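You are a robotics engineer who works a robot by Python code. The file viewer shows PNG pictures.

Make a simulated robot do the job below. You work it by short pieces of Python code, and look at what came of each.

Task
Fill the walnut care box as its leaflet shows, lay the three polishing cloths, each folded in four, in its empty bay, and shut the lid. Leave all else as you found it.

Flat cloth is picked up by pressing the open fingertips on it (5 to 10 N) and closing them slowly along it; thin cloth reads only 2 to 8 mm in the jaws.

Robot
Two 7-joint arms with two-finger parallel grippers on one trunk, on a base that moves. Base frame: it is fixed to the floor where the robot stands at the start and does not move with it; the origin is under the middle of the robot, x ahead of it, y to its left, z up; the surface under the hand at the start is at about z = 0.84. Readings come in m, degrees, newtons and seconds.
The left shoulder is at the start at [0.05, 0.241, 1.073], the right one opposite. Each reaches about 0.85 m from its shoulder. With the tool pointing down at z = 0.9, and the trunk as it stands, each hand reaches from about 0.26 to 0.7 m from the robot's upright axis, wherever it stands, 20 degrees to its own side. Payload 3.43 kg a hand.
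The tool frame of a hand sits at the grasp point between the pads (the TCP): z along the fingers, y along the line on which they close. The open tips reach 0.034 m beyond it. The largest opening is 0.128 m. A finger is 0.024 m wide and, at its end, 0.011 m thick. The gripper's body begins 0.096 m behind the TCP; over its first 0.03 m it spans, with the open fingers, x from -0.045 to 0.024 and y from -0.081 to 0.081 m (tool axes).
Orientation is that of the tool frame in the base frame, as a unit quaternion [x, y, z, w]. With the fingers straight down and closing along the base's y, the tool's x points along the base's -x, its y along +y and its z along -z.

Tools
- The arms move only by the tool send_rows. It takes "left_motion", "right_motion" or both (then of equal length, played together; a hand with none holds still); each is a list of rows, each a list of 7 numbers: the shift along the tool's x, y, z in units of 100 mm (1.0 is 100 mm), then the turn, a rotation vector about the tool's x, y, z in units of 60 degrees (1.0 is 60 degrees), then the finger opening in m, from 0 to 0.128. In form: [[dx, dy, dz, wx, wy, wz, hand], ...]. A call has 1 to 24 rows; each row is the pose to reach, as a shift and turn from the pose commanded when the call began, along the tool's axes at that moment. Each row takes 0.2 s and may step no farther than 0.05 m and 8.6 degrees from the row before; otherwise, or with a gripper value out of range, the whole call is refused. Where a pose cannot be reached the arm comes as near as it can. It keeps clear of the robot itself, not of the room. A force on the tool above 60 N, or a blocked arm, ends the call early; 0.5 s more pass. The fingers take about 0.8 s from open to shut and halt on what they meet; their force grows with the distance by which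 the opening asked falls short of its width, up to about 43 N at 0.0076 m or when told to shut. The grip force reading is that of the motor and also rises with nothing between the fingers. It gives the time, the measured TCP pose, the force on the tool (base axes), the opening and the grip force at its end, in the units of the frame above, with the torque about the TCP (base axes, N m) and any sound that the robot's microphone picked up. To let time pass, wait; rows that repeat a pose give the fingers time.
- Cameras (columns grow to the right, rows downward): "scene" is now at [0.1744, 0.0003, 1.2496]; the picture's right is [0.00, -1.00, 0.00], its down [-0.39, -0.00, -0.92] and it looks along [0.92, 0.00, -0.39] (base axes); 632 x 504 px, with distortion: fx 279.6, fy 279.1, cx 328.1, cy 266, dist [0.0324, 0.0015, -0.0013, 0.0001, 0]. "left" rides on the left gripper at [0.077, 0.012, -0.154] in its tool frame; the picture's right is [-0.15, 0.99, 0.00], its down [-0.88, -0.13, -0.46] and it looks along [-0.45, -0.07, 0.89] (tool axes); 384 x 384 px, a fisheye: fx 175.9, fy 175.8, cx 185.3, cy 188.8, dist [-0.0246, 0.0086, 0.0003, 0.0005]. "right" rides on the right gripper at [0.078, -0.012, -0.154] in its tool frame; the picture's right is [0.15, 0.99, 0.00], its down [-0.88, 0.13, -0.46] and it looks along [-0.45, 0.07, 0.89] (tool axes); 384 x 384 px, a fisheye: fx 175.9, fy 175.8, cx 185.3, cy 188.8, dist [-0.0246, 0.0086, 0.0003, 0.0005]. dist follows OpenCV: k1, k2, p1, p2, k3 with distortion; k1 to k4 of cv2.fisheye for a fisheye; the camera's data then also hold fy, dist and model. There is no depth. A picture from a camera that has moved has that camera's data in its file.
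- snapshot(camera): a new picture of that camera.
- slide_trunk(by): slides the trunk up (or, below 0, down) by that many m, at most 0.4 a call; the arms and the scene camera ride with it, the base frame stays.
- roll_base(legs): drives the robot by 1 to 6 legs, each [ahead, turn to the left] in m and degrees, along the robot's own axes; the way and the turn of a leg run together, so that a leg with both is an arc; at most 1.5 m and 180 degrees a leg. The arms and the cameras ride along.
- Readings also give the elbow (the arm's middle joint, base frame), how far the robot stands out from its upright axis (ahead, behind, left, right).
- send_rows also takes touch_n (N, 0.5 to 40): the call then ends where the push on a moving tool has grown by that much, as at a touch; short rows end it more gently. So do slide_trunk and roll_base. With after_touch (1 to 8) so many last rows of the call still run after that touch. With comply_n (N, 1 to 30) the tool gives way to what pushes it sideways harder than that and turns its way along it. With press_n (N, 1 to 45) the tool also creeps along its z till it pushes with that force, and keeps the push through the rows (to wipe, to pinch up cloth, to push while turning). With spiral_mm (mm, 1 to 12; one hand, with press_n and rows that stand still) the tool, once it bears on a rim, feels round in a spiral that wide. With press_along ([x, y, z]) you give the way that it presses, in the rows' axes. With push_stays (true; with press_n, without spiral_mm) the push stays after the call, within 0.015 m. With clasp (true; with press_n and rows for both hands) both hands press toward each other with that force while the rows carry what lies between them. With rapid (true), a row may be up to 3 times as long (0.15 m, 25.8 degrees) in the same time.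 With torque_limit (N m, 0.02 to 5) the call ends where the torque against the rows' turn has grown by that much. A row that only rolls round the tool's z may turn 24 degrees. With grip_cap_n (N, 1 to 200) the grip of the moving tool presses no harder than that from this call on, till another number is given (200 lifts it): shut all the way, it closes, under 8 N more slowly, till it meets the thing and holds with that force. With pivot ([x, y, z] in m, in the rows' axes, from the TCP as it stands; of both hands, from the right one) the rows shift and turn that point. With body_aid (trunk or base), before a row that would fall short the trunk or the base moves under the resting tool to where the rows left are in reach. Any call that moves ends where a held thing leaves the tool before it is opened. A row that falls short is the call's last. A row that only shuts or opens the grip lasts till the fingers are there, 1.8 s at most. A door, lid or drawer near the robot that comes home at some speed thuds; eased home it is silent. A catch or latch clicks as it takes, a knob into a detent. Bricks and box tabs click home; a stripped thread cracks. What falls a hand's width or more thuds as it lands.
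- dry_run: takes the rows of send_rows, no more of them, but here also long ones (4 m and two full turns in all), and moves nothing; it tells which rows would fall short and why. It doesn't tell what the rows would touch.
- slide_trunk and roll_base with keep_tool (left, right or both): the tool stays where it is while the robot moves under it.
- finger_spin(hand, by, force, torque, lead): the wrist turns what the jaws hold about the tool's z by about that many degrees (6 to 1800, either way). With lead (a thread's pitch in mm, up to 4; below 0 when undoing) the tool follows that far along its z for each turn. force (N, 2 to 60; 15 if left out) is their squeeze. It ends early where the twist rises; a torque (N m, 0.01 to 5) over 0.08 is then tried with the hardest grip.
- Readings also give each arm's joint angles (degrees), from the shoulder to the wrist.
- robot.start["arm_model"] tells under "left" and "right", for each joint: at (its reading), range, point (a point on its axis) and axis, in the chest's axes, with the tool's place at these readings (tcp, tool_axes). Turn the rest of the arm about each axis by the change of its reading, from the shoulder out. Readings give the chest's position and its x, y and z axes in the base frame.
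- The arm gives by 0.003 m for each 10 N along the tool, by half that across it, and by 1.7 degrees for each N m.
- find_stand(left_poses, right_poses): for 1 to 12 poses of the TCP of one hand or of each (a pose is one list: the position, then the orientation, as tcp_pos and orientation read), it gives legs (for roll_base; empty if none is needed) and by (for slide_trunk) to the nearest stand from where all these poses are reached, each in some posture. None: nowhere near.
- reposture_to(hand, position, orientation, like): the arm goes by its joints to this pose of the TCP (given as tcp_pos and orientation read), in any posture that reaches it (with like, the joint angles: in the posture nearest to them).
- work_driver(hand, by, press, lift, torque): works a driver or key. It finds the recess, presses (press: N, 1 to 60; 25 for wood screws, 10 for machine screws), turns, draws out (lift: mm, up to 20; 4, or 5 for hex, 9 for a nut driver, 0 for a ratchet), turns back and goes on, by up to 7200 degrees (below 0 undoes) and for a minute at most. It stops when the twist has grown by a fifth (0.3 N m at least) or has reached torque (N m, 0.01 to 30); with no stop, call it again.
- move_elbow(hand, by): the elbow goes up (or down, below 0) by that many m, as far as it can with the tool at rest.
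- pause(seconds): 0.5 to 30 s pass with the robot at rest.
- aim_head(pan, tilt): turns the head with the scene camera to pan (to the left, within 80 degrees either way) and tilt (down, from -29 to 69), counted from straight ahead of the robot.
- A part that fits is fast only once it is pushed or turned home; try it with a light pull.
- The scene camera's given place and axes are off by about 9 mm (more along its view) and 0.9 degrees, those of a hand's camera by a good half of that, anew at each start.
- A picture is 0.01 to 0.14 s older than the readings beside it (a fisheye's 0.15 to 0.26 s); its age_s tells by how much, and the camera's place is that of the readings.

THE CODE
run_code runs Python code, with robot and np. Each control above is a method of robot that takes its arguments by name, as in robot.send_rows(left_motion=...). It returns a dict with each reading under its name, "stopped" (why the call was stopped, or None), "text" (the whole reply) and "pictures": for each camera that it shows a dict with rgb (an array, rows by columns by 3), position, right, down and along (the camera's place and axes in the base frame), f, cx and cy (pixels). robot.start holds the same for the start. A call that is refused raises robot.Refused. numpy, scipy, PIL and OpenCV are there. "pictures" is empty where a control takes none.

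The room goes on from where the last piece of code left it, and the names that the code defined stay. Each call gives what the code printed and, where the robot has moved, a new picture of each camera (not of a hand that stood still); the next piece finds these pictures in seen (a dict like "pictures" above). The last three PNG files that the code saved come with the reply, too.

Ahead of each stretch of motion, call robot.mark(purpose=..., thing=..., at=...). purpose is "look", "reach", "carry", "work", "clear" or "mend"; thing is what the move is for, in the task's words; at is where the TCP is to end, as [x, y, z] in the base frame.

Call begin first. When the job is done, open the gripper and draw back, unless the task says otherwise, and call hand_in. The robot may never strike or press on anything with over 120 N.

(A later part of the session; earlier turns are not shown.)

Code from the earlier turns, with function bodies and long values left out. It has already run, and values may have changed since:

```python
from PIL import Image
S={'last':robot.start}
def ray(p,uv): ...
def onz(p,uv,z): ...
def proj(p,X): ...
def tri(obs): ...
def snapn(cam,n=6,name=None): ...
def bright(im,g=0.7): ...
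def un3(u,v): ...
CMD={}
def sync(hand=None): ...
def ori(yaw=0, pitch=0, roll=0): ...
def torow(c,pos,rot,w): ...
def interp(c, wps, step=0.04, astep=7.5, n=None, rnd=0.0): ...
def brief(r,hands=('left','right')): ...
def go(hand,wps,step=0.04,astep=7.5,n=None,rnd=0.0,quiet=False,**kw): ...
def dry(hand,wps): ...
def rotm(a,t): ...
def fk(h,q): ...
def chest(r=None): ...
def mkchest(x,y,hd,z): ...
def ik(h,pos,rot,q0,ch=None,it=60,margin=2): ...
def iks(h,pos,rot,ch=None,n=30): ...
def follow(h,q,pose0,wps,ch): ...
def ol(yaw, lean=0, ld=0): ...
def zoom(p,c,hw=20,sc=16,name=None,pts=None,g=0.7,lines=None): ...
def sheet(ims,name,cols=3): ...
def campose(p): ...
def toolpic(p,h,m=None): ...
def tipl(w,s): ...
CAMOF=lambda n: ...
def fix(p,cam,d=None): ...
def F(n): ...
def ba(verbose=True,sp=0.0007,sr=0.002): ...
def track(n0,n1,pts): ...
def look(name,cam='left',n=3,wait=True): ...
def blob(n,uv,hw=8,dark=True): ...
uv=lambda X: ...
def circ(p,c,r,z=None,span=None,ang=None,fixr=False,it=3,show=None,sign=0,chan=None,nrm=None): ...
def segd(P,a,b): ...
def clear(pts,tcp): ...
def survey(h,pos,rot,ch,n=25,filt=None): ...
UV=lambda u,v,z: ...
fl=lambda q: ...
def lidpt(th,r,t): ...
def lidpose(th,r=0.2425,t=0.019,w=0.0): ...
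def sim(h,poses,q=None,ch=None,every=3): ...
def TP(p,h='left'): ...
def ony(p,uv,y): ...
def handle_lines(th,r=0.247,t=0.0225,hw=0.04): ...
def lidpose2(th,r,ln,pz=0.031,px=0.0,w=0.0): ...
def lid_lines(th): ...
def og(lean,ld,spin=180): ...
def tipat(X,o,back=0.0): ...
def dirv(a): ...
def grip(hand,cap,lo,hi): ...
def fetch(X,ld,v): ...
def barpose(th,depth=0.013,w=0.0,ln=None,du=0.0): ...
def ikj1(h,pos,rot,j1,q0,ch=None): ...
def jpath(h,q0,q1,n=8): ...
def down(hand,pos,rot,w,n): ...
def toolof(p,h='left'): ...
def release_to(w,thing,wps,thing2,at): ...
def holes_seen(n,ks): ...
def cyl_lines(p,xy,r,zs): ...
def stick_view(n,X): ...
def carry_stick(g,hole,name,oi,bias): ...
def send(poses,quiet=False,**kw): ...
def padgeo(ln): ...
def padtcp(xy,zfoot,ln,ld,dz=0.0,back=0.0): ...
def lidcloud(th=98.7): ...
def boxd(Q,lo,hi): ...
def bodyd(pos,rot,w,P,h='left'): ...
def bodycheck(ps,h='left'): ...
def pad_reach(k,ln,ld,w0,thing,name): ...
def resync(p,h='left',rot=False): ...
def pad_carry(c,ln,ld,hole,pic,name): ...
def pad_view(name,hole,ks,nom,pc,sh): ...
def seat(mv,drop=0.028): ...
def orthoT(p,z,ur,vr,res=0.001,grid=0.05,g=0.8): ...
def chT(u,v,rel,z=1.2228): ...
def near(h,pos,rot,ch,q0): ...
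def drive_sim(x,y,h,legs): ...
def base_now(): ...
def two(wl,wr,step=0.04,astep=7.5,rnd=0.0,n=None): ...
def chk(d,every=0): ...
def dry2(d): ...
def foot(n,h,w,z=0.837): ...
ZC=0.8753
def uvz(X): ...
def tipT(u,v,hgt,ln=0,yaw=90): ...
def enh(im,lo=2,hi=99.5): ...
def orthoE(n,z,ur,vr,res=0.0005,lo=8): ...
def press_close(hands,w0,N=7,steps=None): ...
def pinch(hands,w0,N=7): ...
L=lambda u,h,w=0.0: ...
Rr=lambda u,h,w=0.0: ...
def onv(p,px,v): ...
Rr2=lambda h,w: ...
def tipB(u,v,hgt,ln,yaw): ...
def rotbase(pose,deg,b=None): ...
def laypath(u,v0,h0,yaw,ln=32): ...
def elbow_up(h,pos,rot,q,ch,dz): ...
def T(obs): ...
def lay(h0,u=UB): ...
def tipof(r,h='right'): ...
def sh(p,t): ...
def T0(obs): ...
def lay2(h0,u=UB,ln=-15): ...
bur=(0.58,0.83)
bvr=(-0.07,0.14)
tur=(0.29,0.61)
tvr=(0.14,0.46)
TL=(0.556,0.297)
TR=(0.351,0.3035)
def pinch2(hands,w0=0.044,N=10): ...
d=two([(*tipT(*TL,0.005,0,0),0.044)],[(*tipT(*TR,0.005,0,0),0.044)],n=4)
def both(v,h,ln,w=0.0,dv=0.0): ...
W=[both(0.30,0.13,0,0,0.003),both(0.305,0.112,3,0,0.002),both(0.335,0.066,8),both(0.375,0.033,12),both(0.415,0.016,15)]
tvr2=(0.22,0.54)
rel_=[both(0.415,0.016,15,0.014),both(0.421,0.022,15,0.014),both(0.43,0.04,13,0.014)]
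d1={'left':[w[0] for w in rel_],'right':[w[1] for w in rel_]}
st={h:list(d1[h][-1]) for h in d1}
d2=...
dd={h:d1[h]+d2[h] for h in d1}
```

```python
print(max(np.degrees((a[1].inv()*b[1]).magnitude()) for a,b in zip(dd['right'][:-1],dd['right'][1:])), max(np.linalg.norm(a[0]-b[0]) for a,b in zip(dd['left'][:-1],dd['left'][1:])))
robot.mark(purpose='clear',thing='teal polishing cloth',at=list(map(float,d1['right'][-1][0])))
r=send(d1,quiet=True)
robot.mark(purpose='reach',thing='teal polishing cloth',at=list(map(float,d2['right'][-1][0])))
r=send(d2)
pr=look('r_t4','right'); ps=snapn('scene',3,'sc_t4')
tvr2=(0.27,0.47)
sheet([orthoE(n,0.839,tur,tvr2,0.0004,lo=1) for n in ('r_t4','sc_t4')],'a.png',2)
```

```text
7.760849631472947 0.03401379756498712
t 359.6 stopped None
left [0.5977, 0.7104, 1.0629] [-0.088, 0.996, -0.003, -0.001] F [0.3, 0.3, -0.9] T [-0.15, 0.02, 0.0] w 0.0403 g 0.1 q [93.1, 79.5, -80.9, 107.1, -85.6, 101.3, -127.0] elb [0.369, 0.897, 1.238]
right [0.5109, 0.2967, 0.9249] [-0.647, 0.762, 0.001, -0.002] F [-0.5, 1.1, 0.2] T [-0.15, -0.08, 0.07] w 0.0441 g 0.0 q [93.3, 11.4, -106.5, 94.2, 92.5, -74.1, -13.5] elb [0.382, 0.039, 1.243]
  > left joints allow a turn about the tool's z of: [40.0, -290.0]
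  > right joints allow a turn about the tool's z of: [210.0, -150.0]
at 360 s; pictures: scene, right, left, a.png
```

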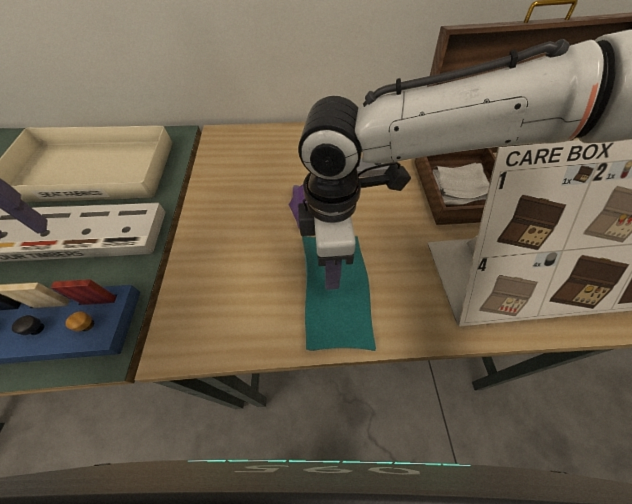

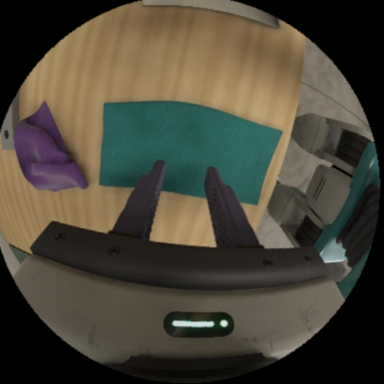

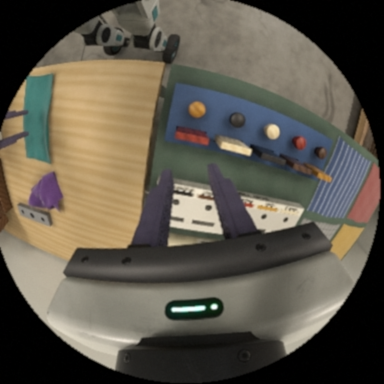

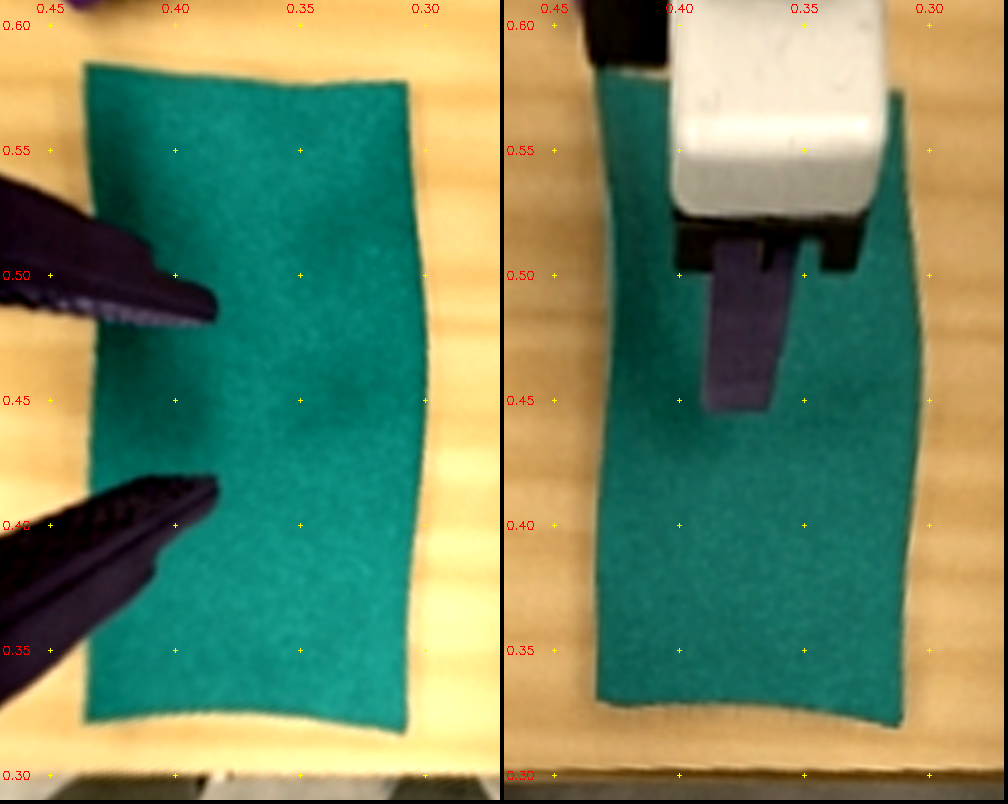

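```python
T2=(0.4525,0.378)
robot.mark(purpose='reach',thing='teal polishing cloth',at=list(map(float,tipT(*T2,0.0)[0])))
r=go('right',[(*tipT(*T2,0.006),0.044)],n=3,quiet=True)
r=pinch2(['right'])
pr=snapn('right',3,'r_t5')
Image.fromarray(orthoE('r_t5',0.839,tur,tvr2,0.0004,lo=1)).save('a.png')
```

```text
pinched [('right', 0.8757, 9.0, 0.0042, 6.5)] 369.0
at 369 s; pictures: scene, right, a.png
```

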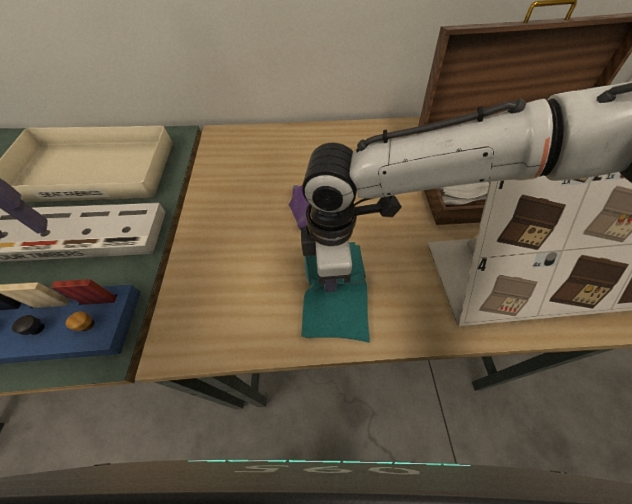

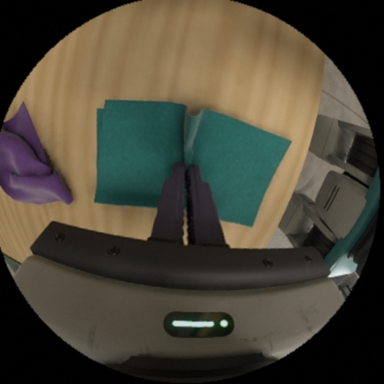

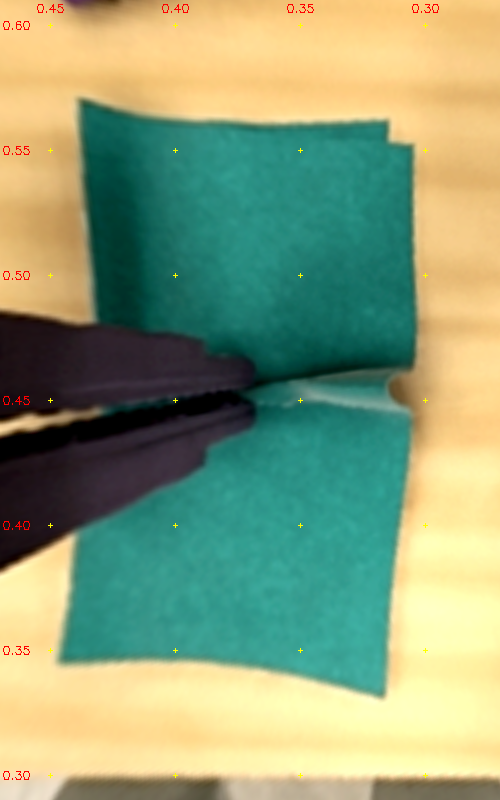

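```python
robot.mark(purpose='work',thing='teal polishing cloth',at=list(map(float,tipT(0.46,0.378,0.16)[0])))
r=go('right',[(*tipT(*T2,0.11),0.0),(*tipT(0.46,0.378,0.16),0.0)],step=0.02)
pr=look('r_t6','right'); ps=snapn('scene',3,'sc_t6'); pl=snapn('left',3,'l_t6')
zoom(F('sc_t6'),(335,265),(50,55),8,'a.png',g=0.7)
sheet([zoom(F('r_t6'),(187,150),(50,50),7,g=0.8),zoom(F('l_t6'),(50,130),(50,50),7,g=0.8)],'b.png',2)
```

```text
t 371.6 stopped None
right [0.5171, 0.2943, 1.0309] [-0.647, 0.762, 0.001, -0.002] F [-0.4, 1.0, -1.2] T [-0.15, -0.01, -0.09] w 0.0027 g 42.6 q [101.2, 13.2, -96.8, 94.0, 100.8, -85.2, -15.8] elb [0.374, 0.032, 1.289]
  > right joints allow a turn about the tool's z of: [220.0, -150.0]
at 372 s; pictures: scene, right, a.png, b.png
```

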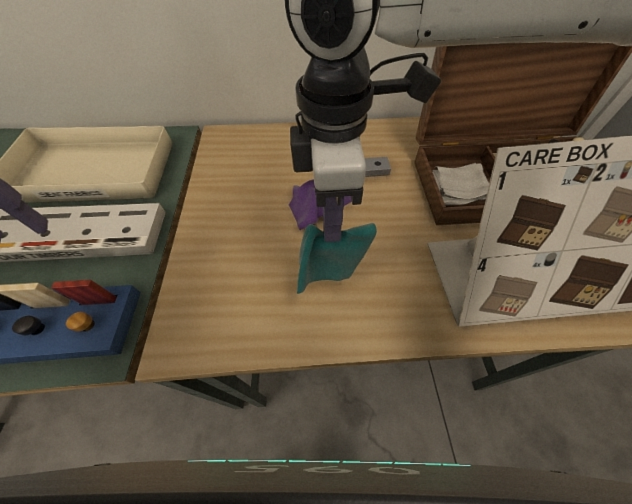

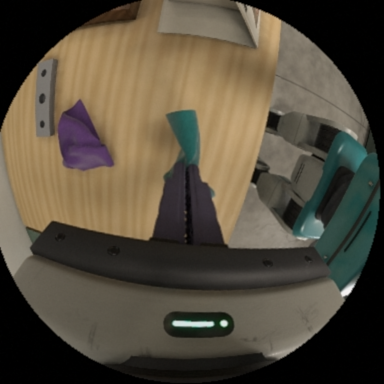

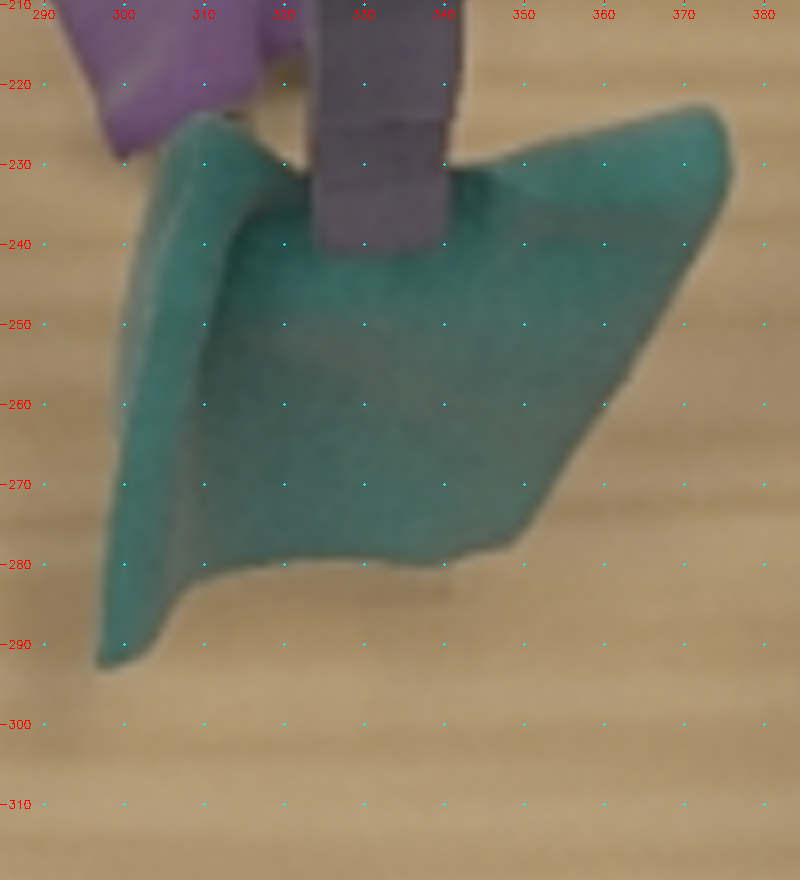

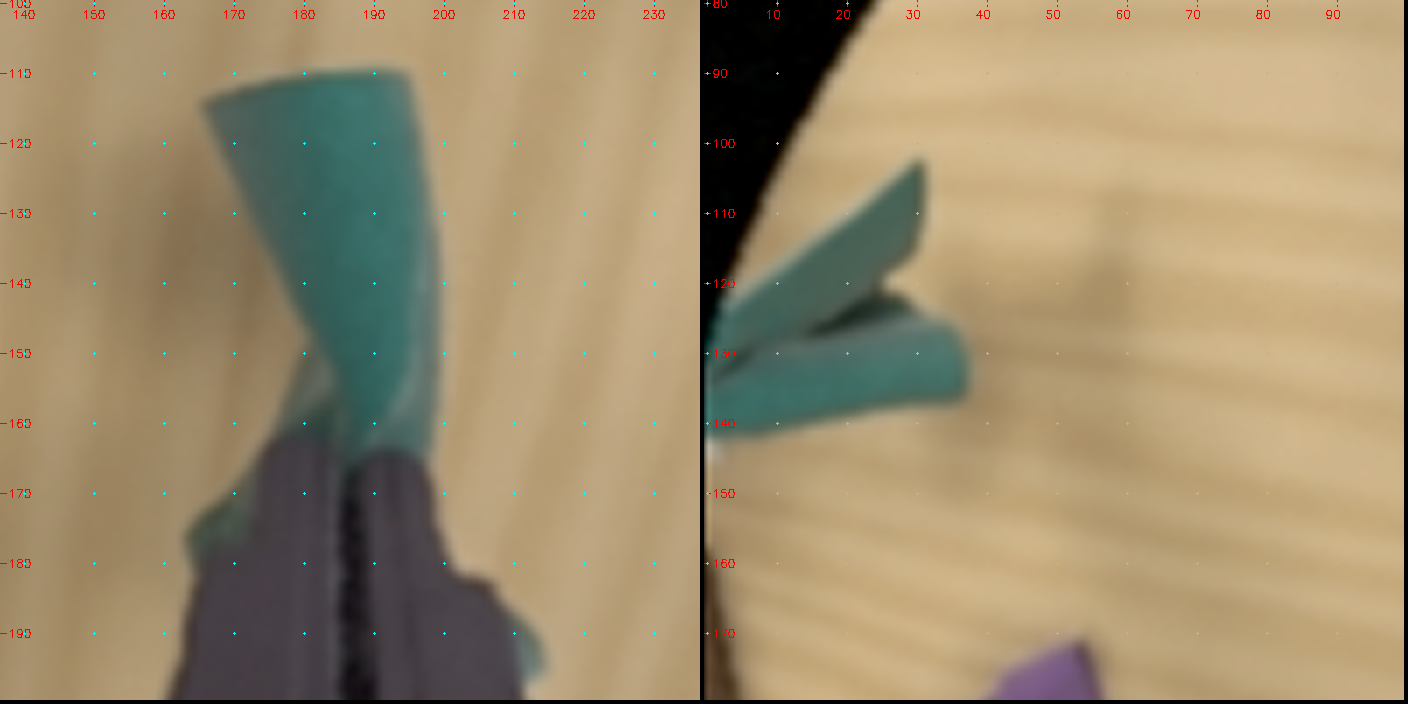

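```python
t=tipof(S['last']); A,B,C=sh(F('sc_t6'),t),sh(F('r_t6'),t),sh(F('l_t6'),t)
T0([(A,(297,293)),(C,(30.5,103)),(B,(214,196))])
T0([(C,(37,135)),(B,(163,176))])
T0([(A,(373,225)),(B,(166,114))])
T0([(A,(375,233)),(B,(194,110))])
for z in (-0.105,):
    for nm,p,px in [('A',A,(297,293)),('A',A,(303,290)),('A',A,(308,282)),('A',A,(325,279)),('A',A,(340,280)),('A',A,(350,277)),('C',C,(30.5,103)),('C',C,(30,115)),('C',C,(25,121)),('C',C,(31,125)),('C',C,(36,127)),('C',C,(37,137))]:
        print(nm,px,uvz(onz(p,px,z).ravel()).round(3))
zoom(F('l_t6'),(22,125),(22,30),14,'a.png',g=0.6)
```

```text
[-0.058  0.063 -0.075] [0.0017, 0.004, 0.0027]
[ 0.03   0.053 -0.107] [0.0014, 0.0014]
[ 0.029 -0.066 -0.017] [0.0043, 0.0043]
[ 0.001 -0.069 -0.006] [0.0018, 0.0018]
A (297, 293) [-0.044  0.065 -0.105]
A (303, 290) [-0.039  0.054 -0.105]
A (308, 282) [-0.024  0.045 -0.105]
A (325, 279) [-0.02   0.014 -0.105]
A (340, 280) [-0.024 -0.013 -0.105]
A (350, 277) [-0.019 -0.032 -0.105]
C (30.5, 103) [-0.052  0.027 -0.105]
C (30, 115) [-0.022  0.027 -0.105]
C (25, 121) [-0.007  0.005 -0.105]
C (31, 125) [ 0.003  0.031 -0.105]
C (36, 127) [ 0.008  0.052 -0.105]
C (37, 137) [ 0.033  0.055 -0.105]
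at 372 s; pictures: a.png
```

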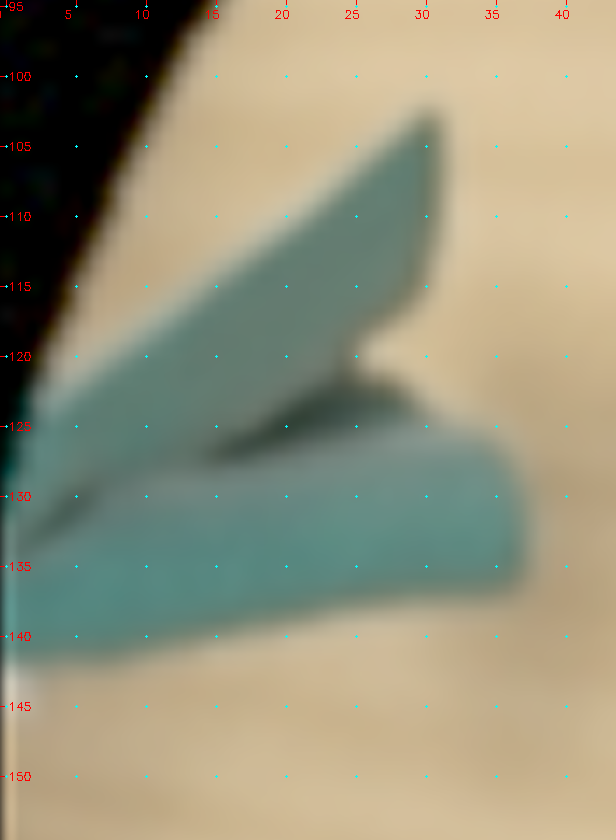

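```python
robot.mark(purpose='carry',thing='teal polishing cloth',at=list(map(float,tipB(0.712,0.08,0.033,12,0)[0])))
r=robot.roll_base(legs=[[0,35]],keep_tool='right'); S['last']=r; sync(); CMD['right'][2]=0.0; brief(r,('right',))
r=robot.aim_head(pan=-45,tilt=50); S['last']=r
print(base_now())
UT=0.712
w1=[(*tipB(0.58,0.30,0.19,0,45),0.0),(*tipB(0.70,0.15,0.19,6,5),0.0),(*tipB(UT,-0.06,0.19,14,0),0.0),(*tipB(UT,-0.095,0.175,15,0),0.0)]
p1=interp(CMD['right'],w1,step=0.035,astep=6,rnd=0.8); print(len(p1))
q=sim('right',p1,every=4); bodycheck(p1,'right')
w2=[(*tipB(UT,-0.09,0.148,15,0),0.0),(*tipB(UT,-0.04,0.115,14,0),0.0),(*tipB(UT,0.02,0.072,13,0),0.0),(*tipB(UT,0.072,0.04,12,0),0.0)]
p2=interp(list(p1[-1]),w2,step=0.022,rnd=0.5); print(len(p2))
sim('right',p2,q,every=3); bodycheck(p2,'right')
dry2({'right':p1+p2})
```

```text
t 378.2 stopped None
right [0.5169, 0.2955, 1.0304] [-0.648, 0.762, 0.0, -0.002] F [0.4, 0.4, 0.0] T [-0.03, 0.22, 0.08] w 0.0027 g 42.9 q [107.7, 62.7, -102.6, 129.2, 98.5, -87.7, 4.9] elb [0.476, -0.001, 1.277]
(np.float64(0.109), np.float64(0.4043), np.float64(20.315973016559145))
22
0 [0.53  0.283 1.035] [ 108.   65. -103.  127.   99.  -89.    7.] 0.0 [ 0.47 -0.01  1.28] [0.178 0.175 0.211]
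4 [0.584 0.233 1.053] [ 111.   71. -103.  117.   99.  -93.   15.] 0.0 [ 0.45 -0.03  1.27] [0.179 0.176 0.175]
8 [0.638 0.171 1.065] [ 112.   74. -104.  105.   97.  -97.   22.] 0.0 [ 0.43 -0.04  1.27] [0.18  0.176 0.155]
12 [0.692 0.076 1.065] [ 112.   75. -105.   87.   92.  -99.   26.] 0.0 [ 0.43 -0.05  1.27] [0.179 0.172 0.172]
16 [ 0.708 -0.04   1.065] [ 113.   77. -107.   71.   85. -100.   19.] 0.0 [ 0.42 -0.06  1.26] [0.179 0.168 0.2  ]
20 [ 0.692 -0.174  1.06 ] [ 114.   80. -109.   54.   76.  -97.    2.] 0.0 [ 0.41 -0.06  1.26] [0.18  0.163 0.203]
21 [ 0.687 -0.205  1.049] [ 112.   80. -109.   49.   76.  -94.   -3.] 0.0 [ 0.41 -0.06  1.25] [0.178 0.159 0.202]
min clearance [0.178 0.159 0.152] max err 0.0 end q [ 112.   80. -109.   49.   76.  -94.   -3.]
body: lid 0.098 leaflet 0.119
11
0 [ 0.688 -0.201  1.03 ] [ 110.   81. -110.   50.   78.  -91.   -1.] 0.0 [ 0.41 -0.07  1.25] [0.175 0.15  0.202]
3 [ 0.696 -0.157  0.993] [ 105.   81. -112.   59.   82.  -87.    8.] 0.0 [ 0.41 -0.07  1.24] [0.17  0.134 0.204]
6 [ 0.704 -0.108  0.958] [ 101.   79. -114.   64.   85.  -83.   16.] 0.0 [ 0.42 -0.06  1.24] [0.162 0.121 0.206]
9 [ 0.712 -0.059  0.925] [  97.   75. -115.   68.   87.  -79.   24.] 0.0 [ 0.43 -0.05  1.24] [0.151 0.109 0.209]
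10 [ 0.715 -0.042  0.915] [  96.   73. -115.   68.   88.  -77.   26.] 0.0 [ 0.44 -0.04  1.23] [0.147 0.106 0.209]
min clearance [0.147 0.106 0.202] max err 0.0 end q [  96.   73. -115.   68.   88.  -77.   26.]
body: lid 0.076 leaflet 0.095
every row is in reach
at 380 s; pictures: scene, left
```

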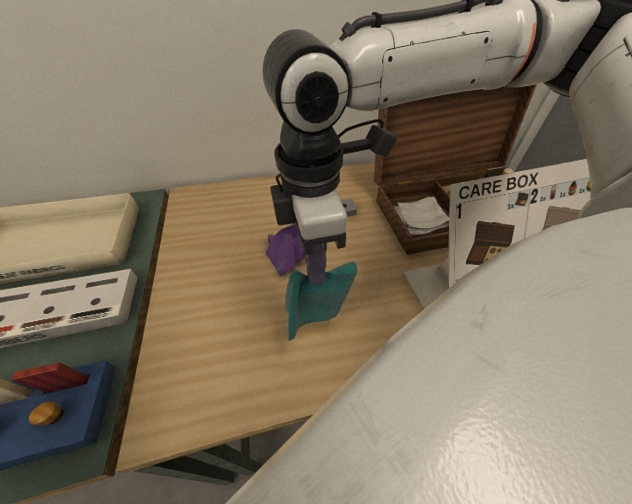

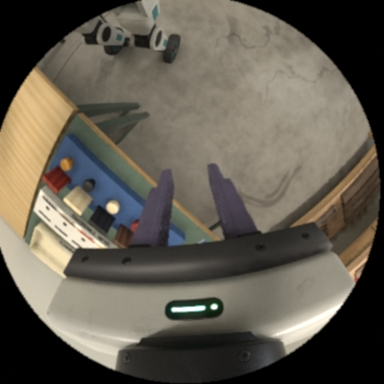

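```python
robot.mark(purpose='carry',thing='teal polishing cloth',at=list(map(float,p2[-1][0])))
r=send({'right':p1})
pr=snapn('right',2,'r_t7')
q=sim('right',p2,every=0)
r=send({'right':p2})
pr=look('r_t8','right'); ps=snapn('scene',3,'sc_t8')
zoom(F('sc_t8'),(415,205),(40,40),10,'a.png',g=0.7)
sheet([zoom(F('r_t7'),(190,160),(70,70),5,g=0.7),zoom(F('r_t8'),(160,160),(70,70),5,g=0.7)],'b.png',2)
Image.fromarray(orthoT(F('r_t8'),0.855,bur,bvr,0.0004)).save('c.png')
```

```text
t 385.0 stopped None
right [0.6878, -0.2046, 1.0513] [0.083, 0.988, -0.131, -0.012] F [-0.5, 1.0, -0.4] T [-0.13, -0.11, 0.14] w 0.0027 g 43.1 q [113.0, 79.9, -109.8, 48.5, 75.8, -94.1, -3.4] elb [0.41, -0.063, 1.254]
  > right joints allow a turn about the tool's z of: [170.0, -160.0]
min clearance [0.147 0.105 0.202] max err 0.0 end q [  96.   73. -116.   69.   88.  -77.   26.]
t 388.0 stopped None
right [0.7156, -0.0413, 0.9166] [0.083, 0.991, -0.105, -0.01] F [-2.2, 0.5, 0.3] T [-0.05, -0.36, 0.11] w 0.0027 g 42.7 q [95.2, 73.4, -114.3, 68.5, 87.4, -77.8, 26.2] elb [0.44, -0.042, 1.234]
  > right joints allow a turn about the tool's z of: [140.0, -190.0]
at 388 s; pictures: scene, right, a.png, b.png, c.png
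```

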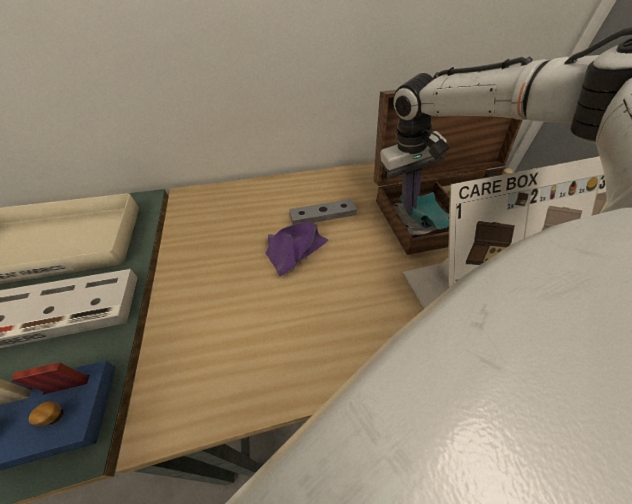

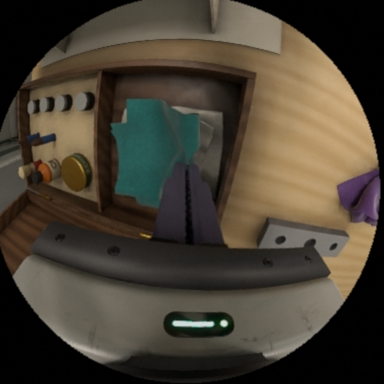

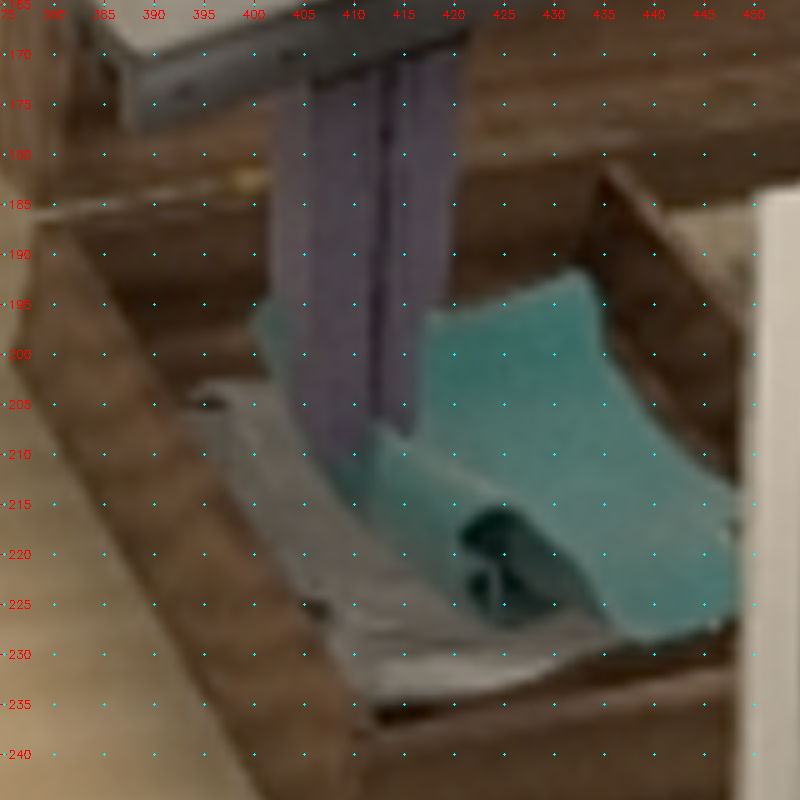

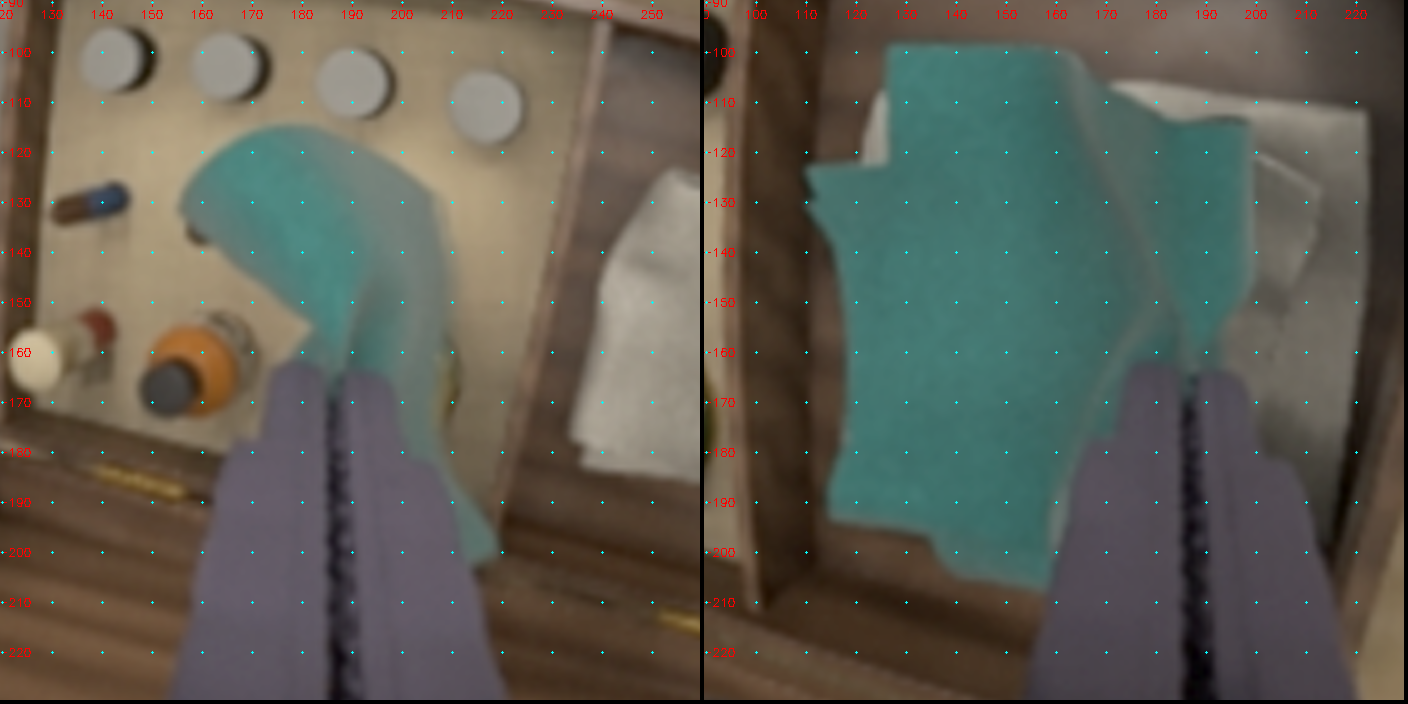

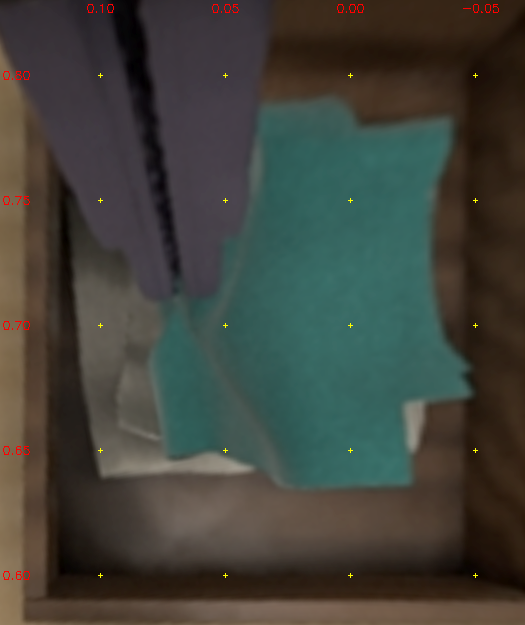

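```python
p=F('r_t8'); print(uvz(np.array(p['position'])).round(3), uvz(np.array(F('sc_t8')['position'])).round(3))
q_=dict(p); g=p['rgb'].astype(float); 
zoom(p,(150,152),(48,62),9,'a.png',g=0.6)
zoom(F('sc_t8'),(432,210),(22,22),22,'b.png',g=0.6)
def TT(obs):
    X,e=tri(obs); print(uvz(X).round(3),e)
TT([(p,(114.5,193)),(F('sc_t8'),(433,192))])
```

```text
[0.64  0.1   1.066] [0.193 0.427 1.351]
[ 0.777 -0.033  0.863] [0.0017, 0.0017]
at 388 s; pictures: a.png, b.png
```

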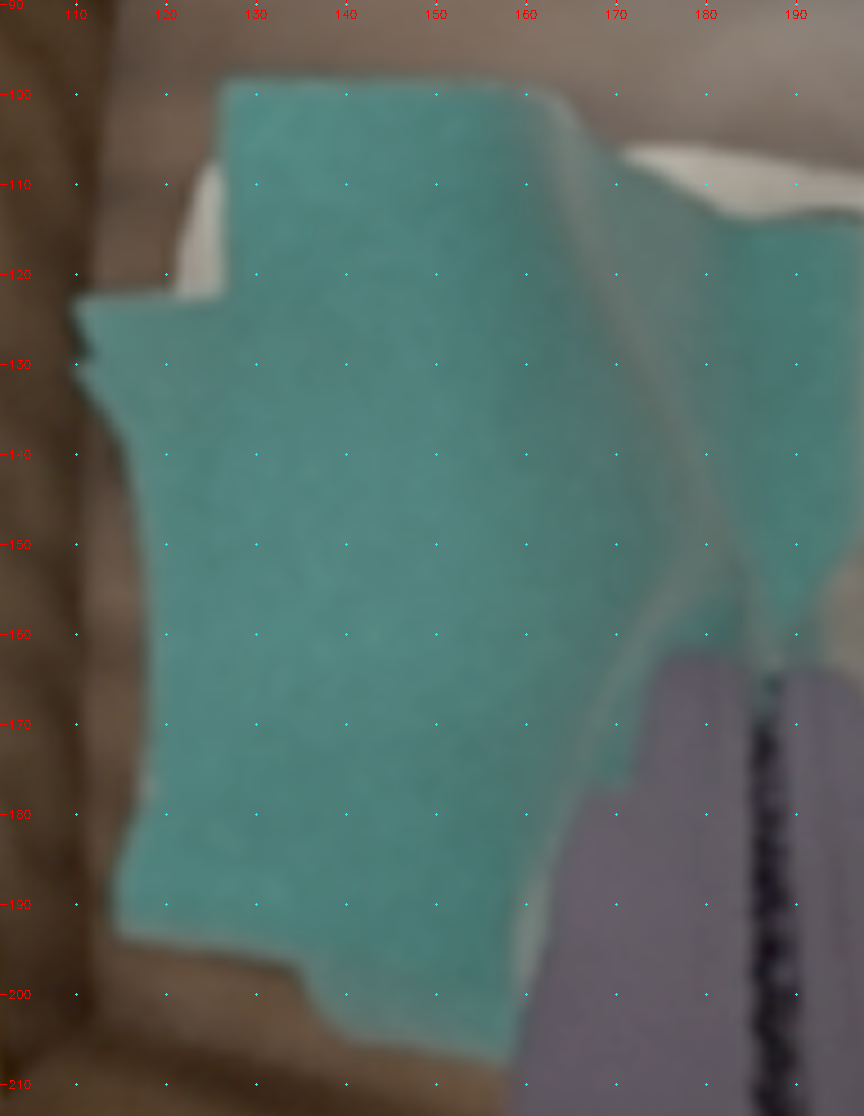

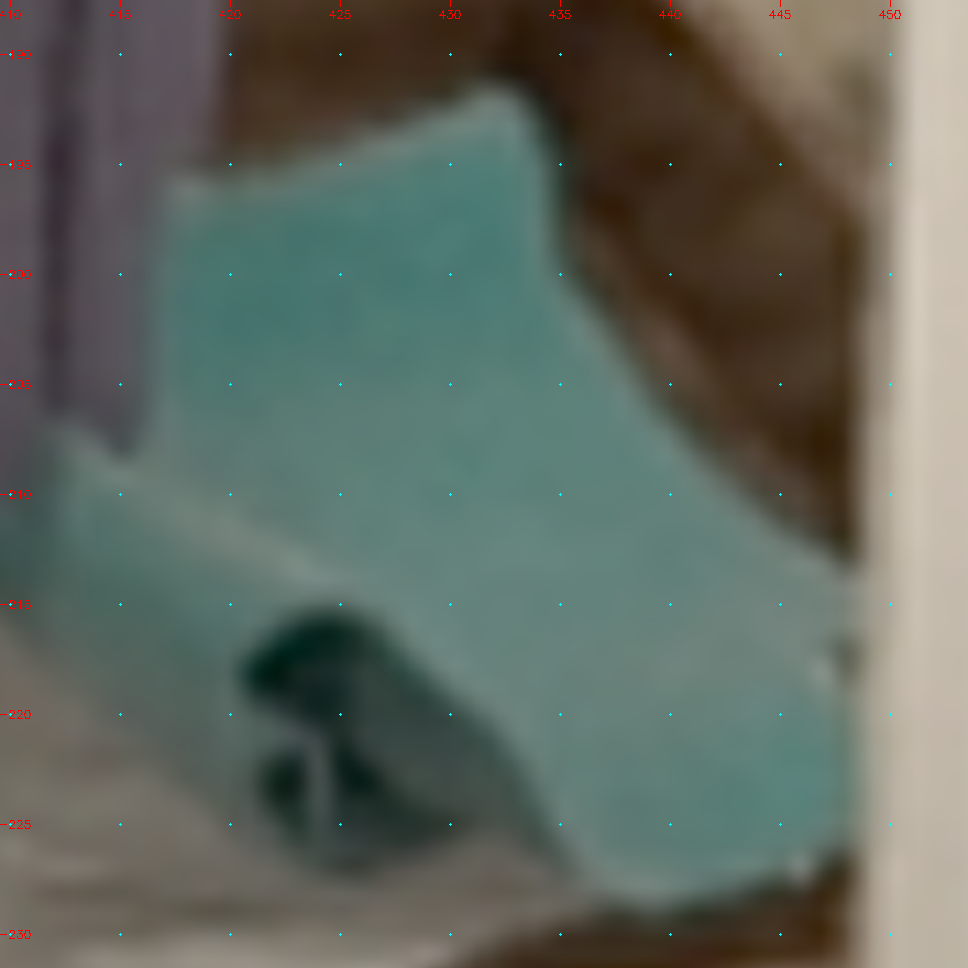

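```python
w=[(*tipB(UT,0.055,0.075,8,0),0.0),(*tipB(UT,0.035,0.13,2,0),0.0),(*tipB(UT,0.035,0.178,0,0),0.0)]
p=interp(CMD['right'],w,step=0.022,rnd=0.5); sim('right',p,every=0)
robot.mark(purpose='mend',thing='teal polishing cloth',at=list(map(float,p[-1][0])))
r=send({'right':p})
pr=look('r_t9','right'); ps=snapn('scene',4,'sc_t9')
zoom(F('sc_t9'),(425,190),(32,45),11,'a.png',g=0.6)
zoom(F('r_t9'),(190,155),(60,60),8,'b.png',g=0.7)
```

```text
min clearance [0.153 0.113 0.206] max err 0.0 end q [ 111.   80. -105.   60.   90.  -97.    9.]
t 390.4 stopped None
right [0.7089, -0.0852, 1.0553] [0.083, 0.997, 0.0, -0.002] F [-1.0, 1.3, -0.8] T [-0.24, -0.18, -0.04] w 0.0027 g 43.2 q [108.3, 79.6, -101.2, 59.1, 89.2, -97.7, 8.9] elb [0.412, -0.062, 1.252]
  > right joints allow a turn about the tool's z of: [160.0, -180.0]
at 391 s; pictures: scene, right, a.png, b.png
```

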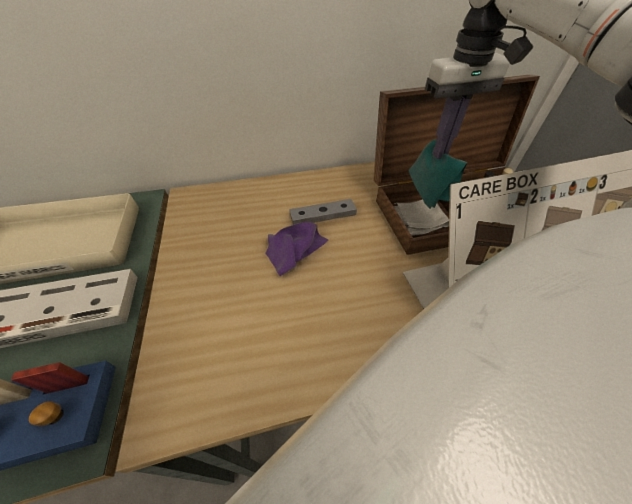

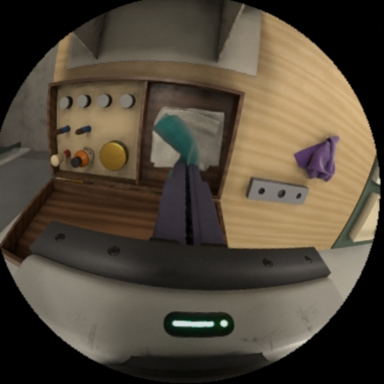

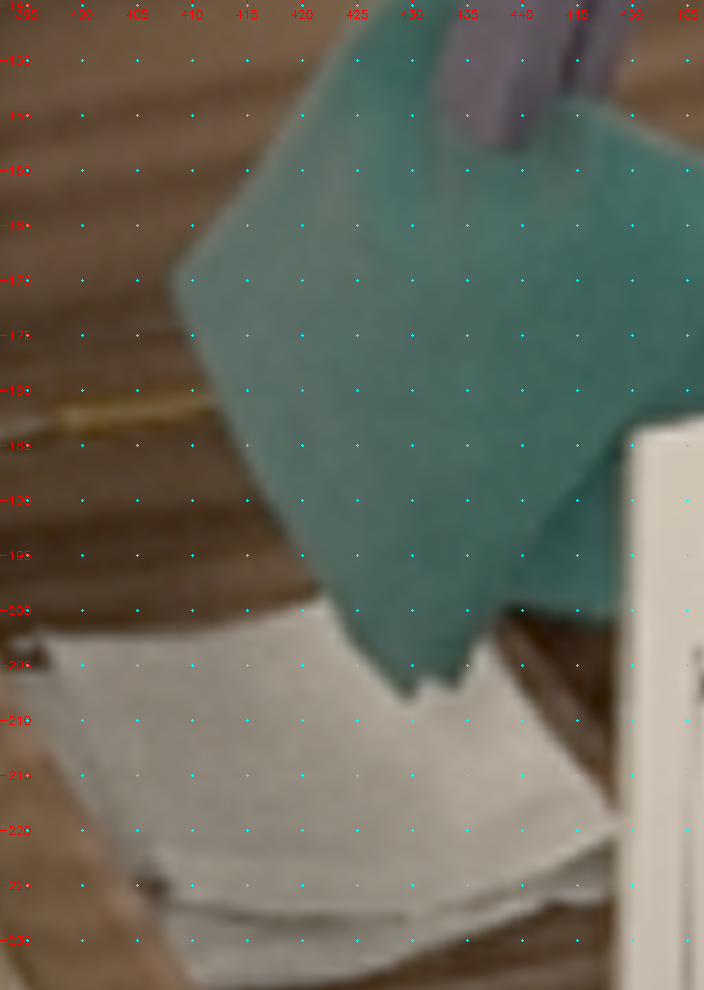

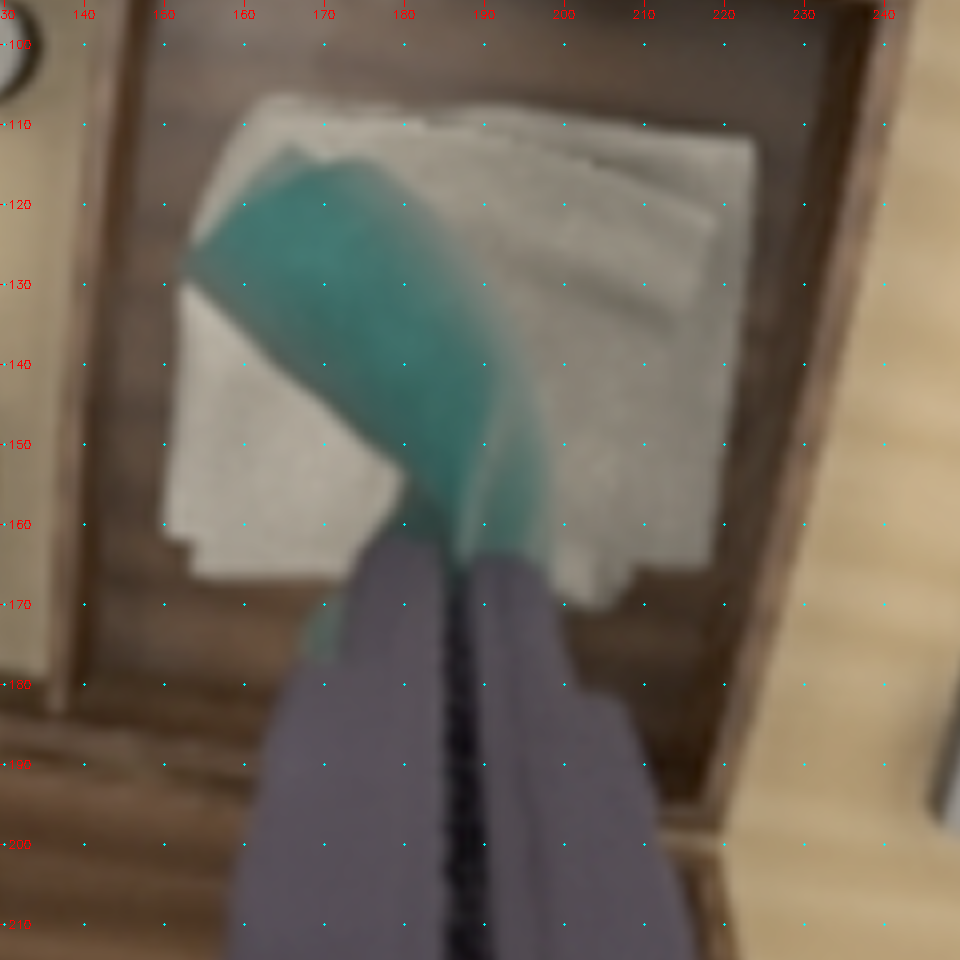

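```python
p=interp(CMD['right'],[(*tipB(UT,0.165,0.185,0,0),0.0)],step=0.03); sim('right',p,every=0)
robot.mark(purpose='mend',thing='teal polishing cloth',at=list(map(float,p[-1][0])))
r=send({'right':p})
pr=look('r_t10','right'); ps=snapn('scene',4,'sc_t10')
zoom(F('sc_t10'),(385,185),(42,45),11,'a.png',g=0.6)
zoom(F('r_t10'),(190,155),(50,50),9,'b.png',g=0.7)
```

```text
min clearance [0.171 0.161 0.207] max err 0.0 end q [ 107.   72. -101.   72.   93.  -96.   29.]
t 392.7 stopped None
right [0.7307, 0.0428, 1.0621] [0.083, 0.997, 0.0, -0.002] F [-1.9, 0.2, -0.7] T [0.0, -0.21, 0.01] w 0.0027 g 43.7 q [110.0, 71.7, -104.9, 71.2, 94.6, -96.0, 28.8] elb [0.443, -0.037, 1.266]
  > right joints allow a turn about the tool's z of: [140.0, -200.0]
at 394 s; pictures: scene, right, a.png, b.png
```

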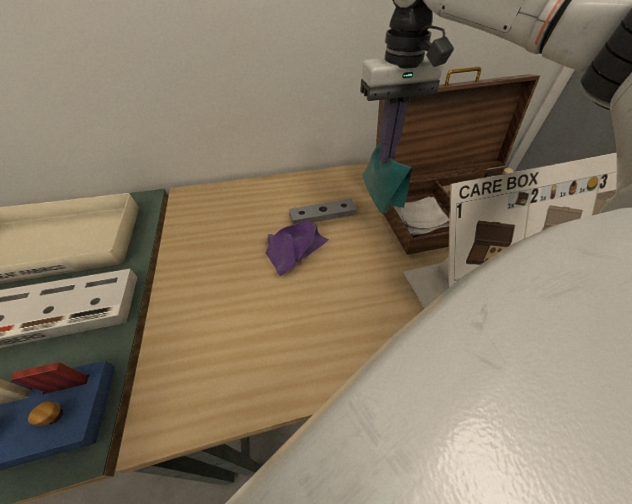

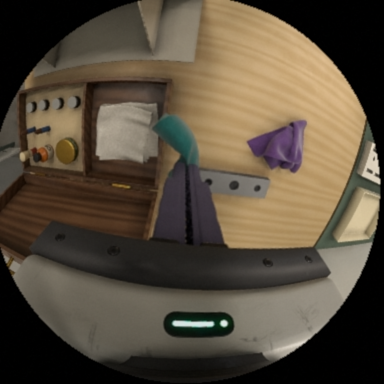

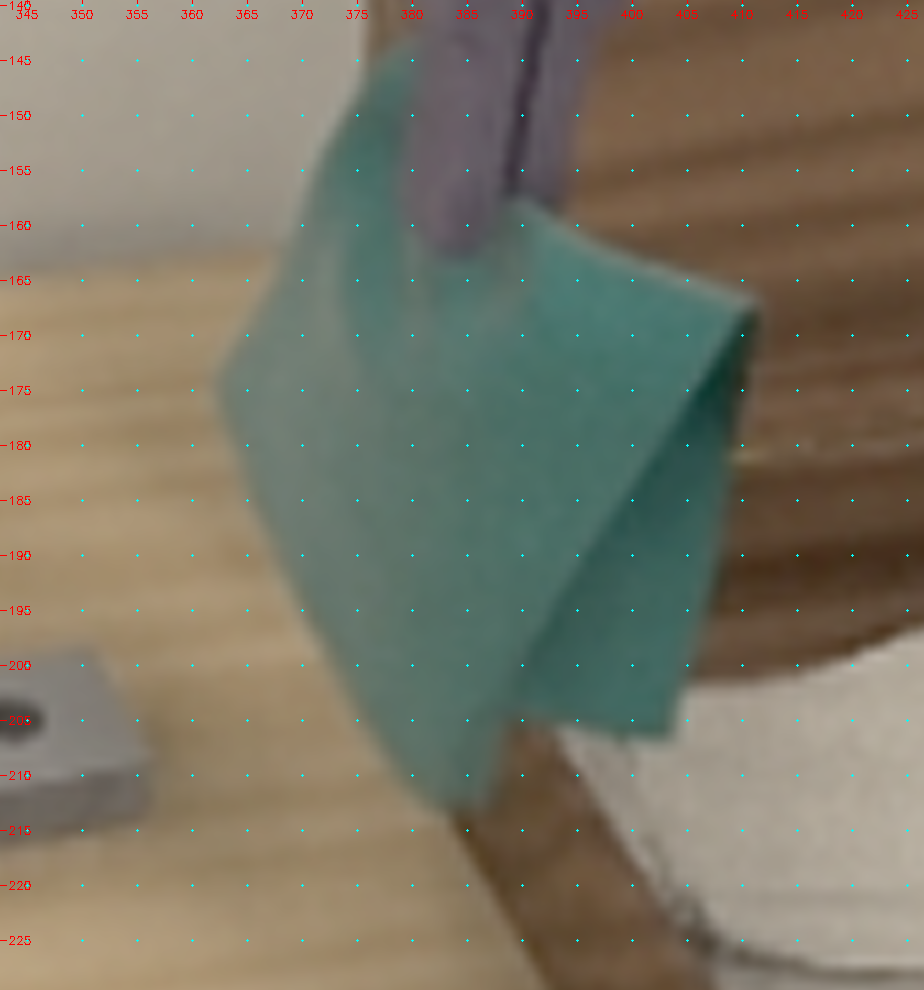

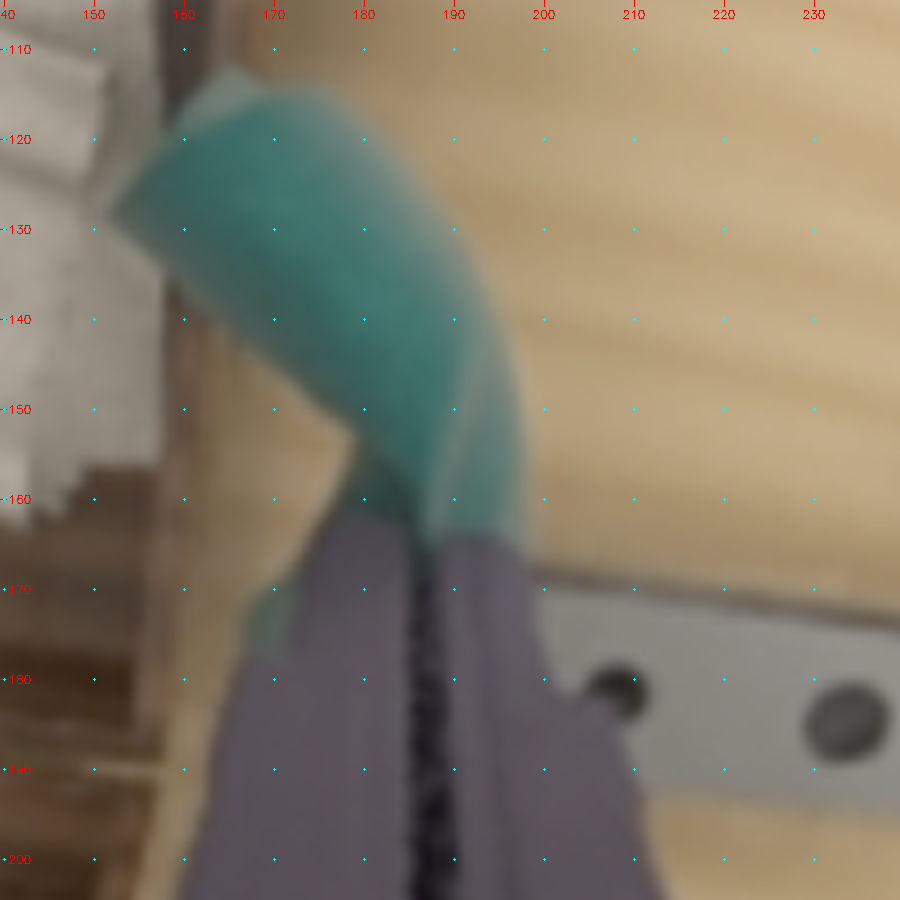

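```python
t10=tipof(S['last']); A,B=sh(F('sc_t10'),t10),sh(F('r_t10'),t10)
t9=UV(UT,0.035,ZC-0.034+0.178); A9=sh(F('sc_t9'),t9)
print('ridge near end'); T0([(A,(411.5,167)),(B,(151.5,128.5))])
print('right half near corner'); T0([(A,(404,207)),(B,(165,112))])
print('left half near corner'); T0([(A,(384,213.5)),(A9,(431,207.5))])
print('left half far corner'); T0([(A,(362,175)),(A9,(408,165))])
for z in (-0.11,-0.125): print(z,uvz(onz(A,(384,213.5),z).ravel()).round(3),uvz(onz(B,(168,176),z).ravel()).round(3))
```

```text
ridge near end
[-0.044 -0.04  -0.001] [0.0018, 0.0018]
right half near corner
[-0.059 -0.038 -0.093] [0.0017, 0.0017]
left half near corner
[-0.023 -0.007 -0.133] [0.0012, 0.0012]
left half far corner
[ 0.081  0.022 -0.076] [0.0081, 0.0081]
-0.11 [-0.05   0.007 -0.11 ] [ 0.054 -0.023 -0.11 ]
-0.125 [-0.033 -0.002 -0.125] [ 0.061 -0.023 -0.125]
at 394 s; pictures: none, as the robot has not moved
```

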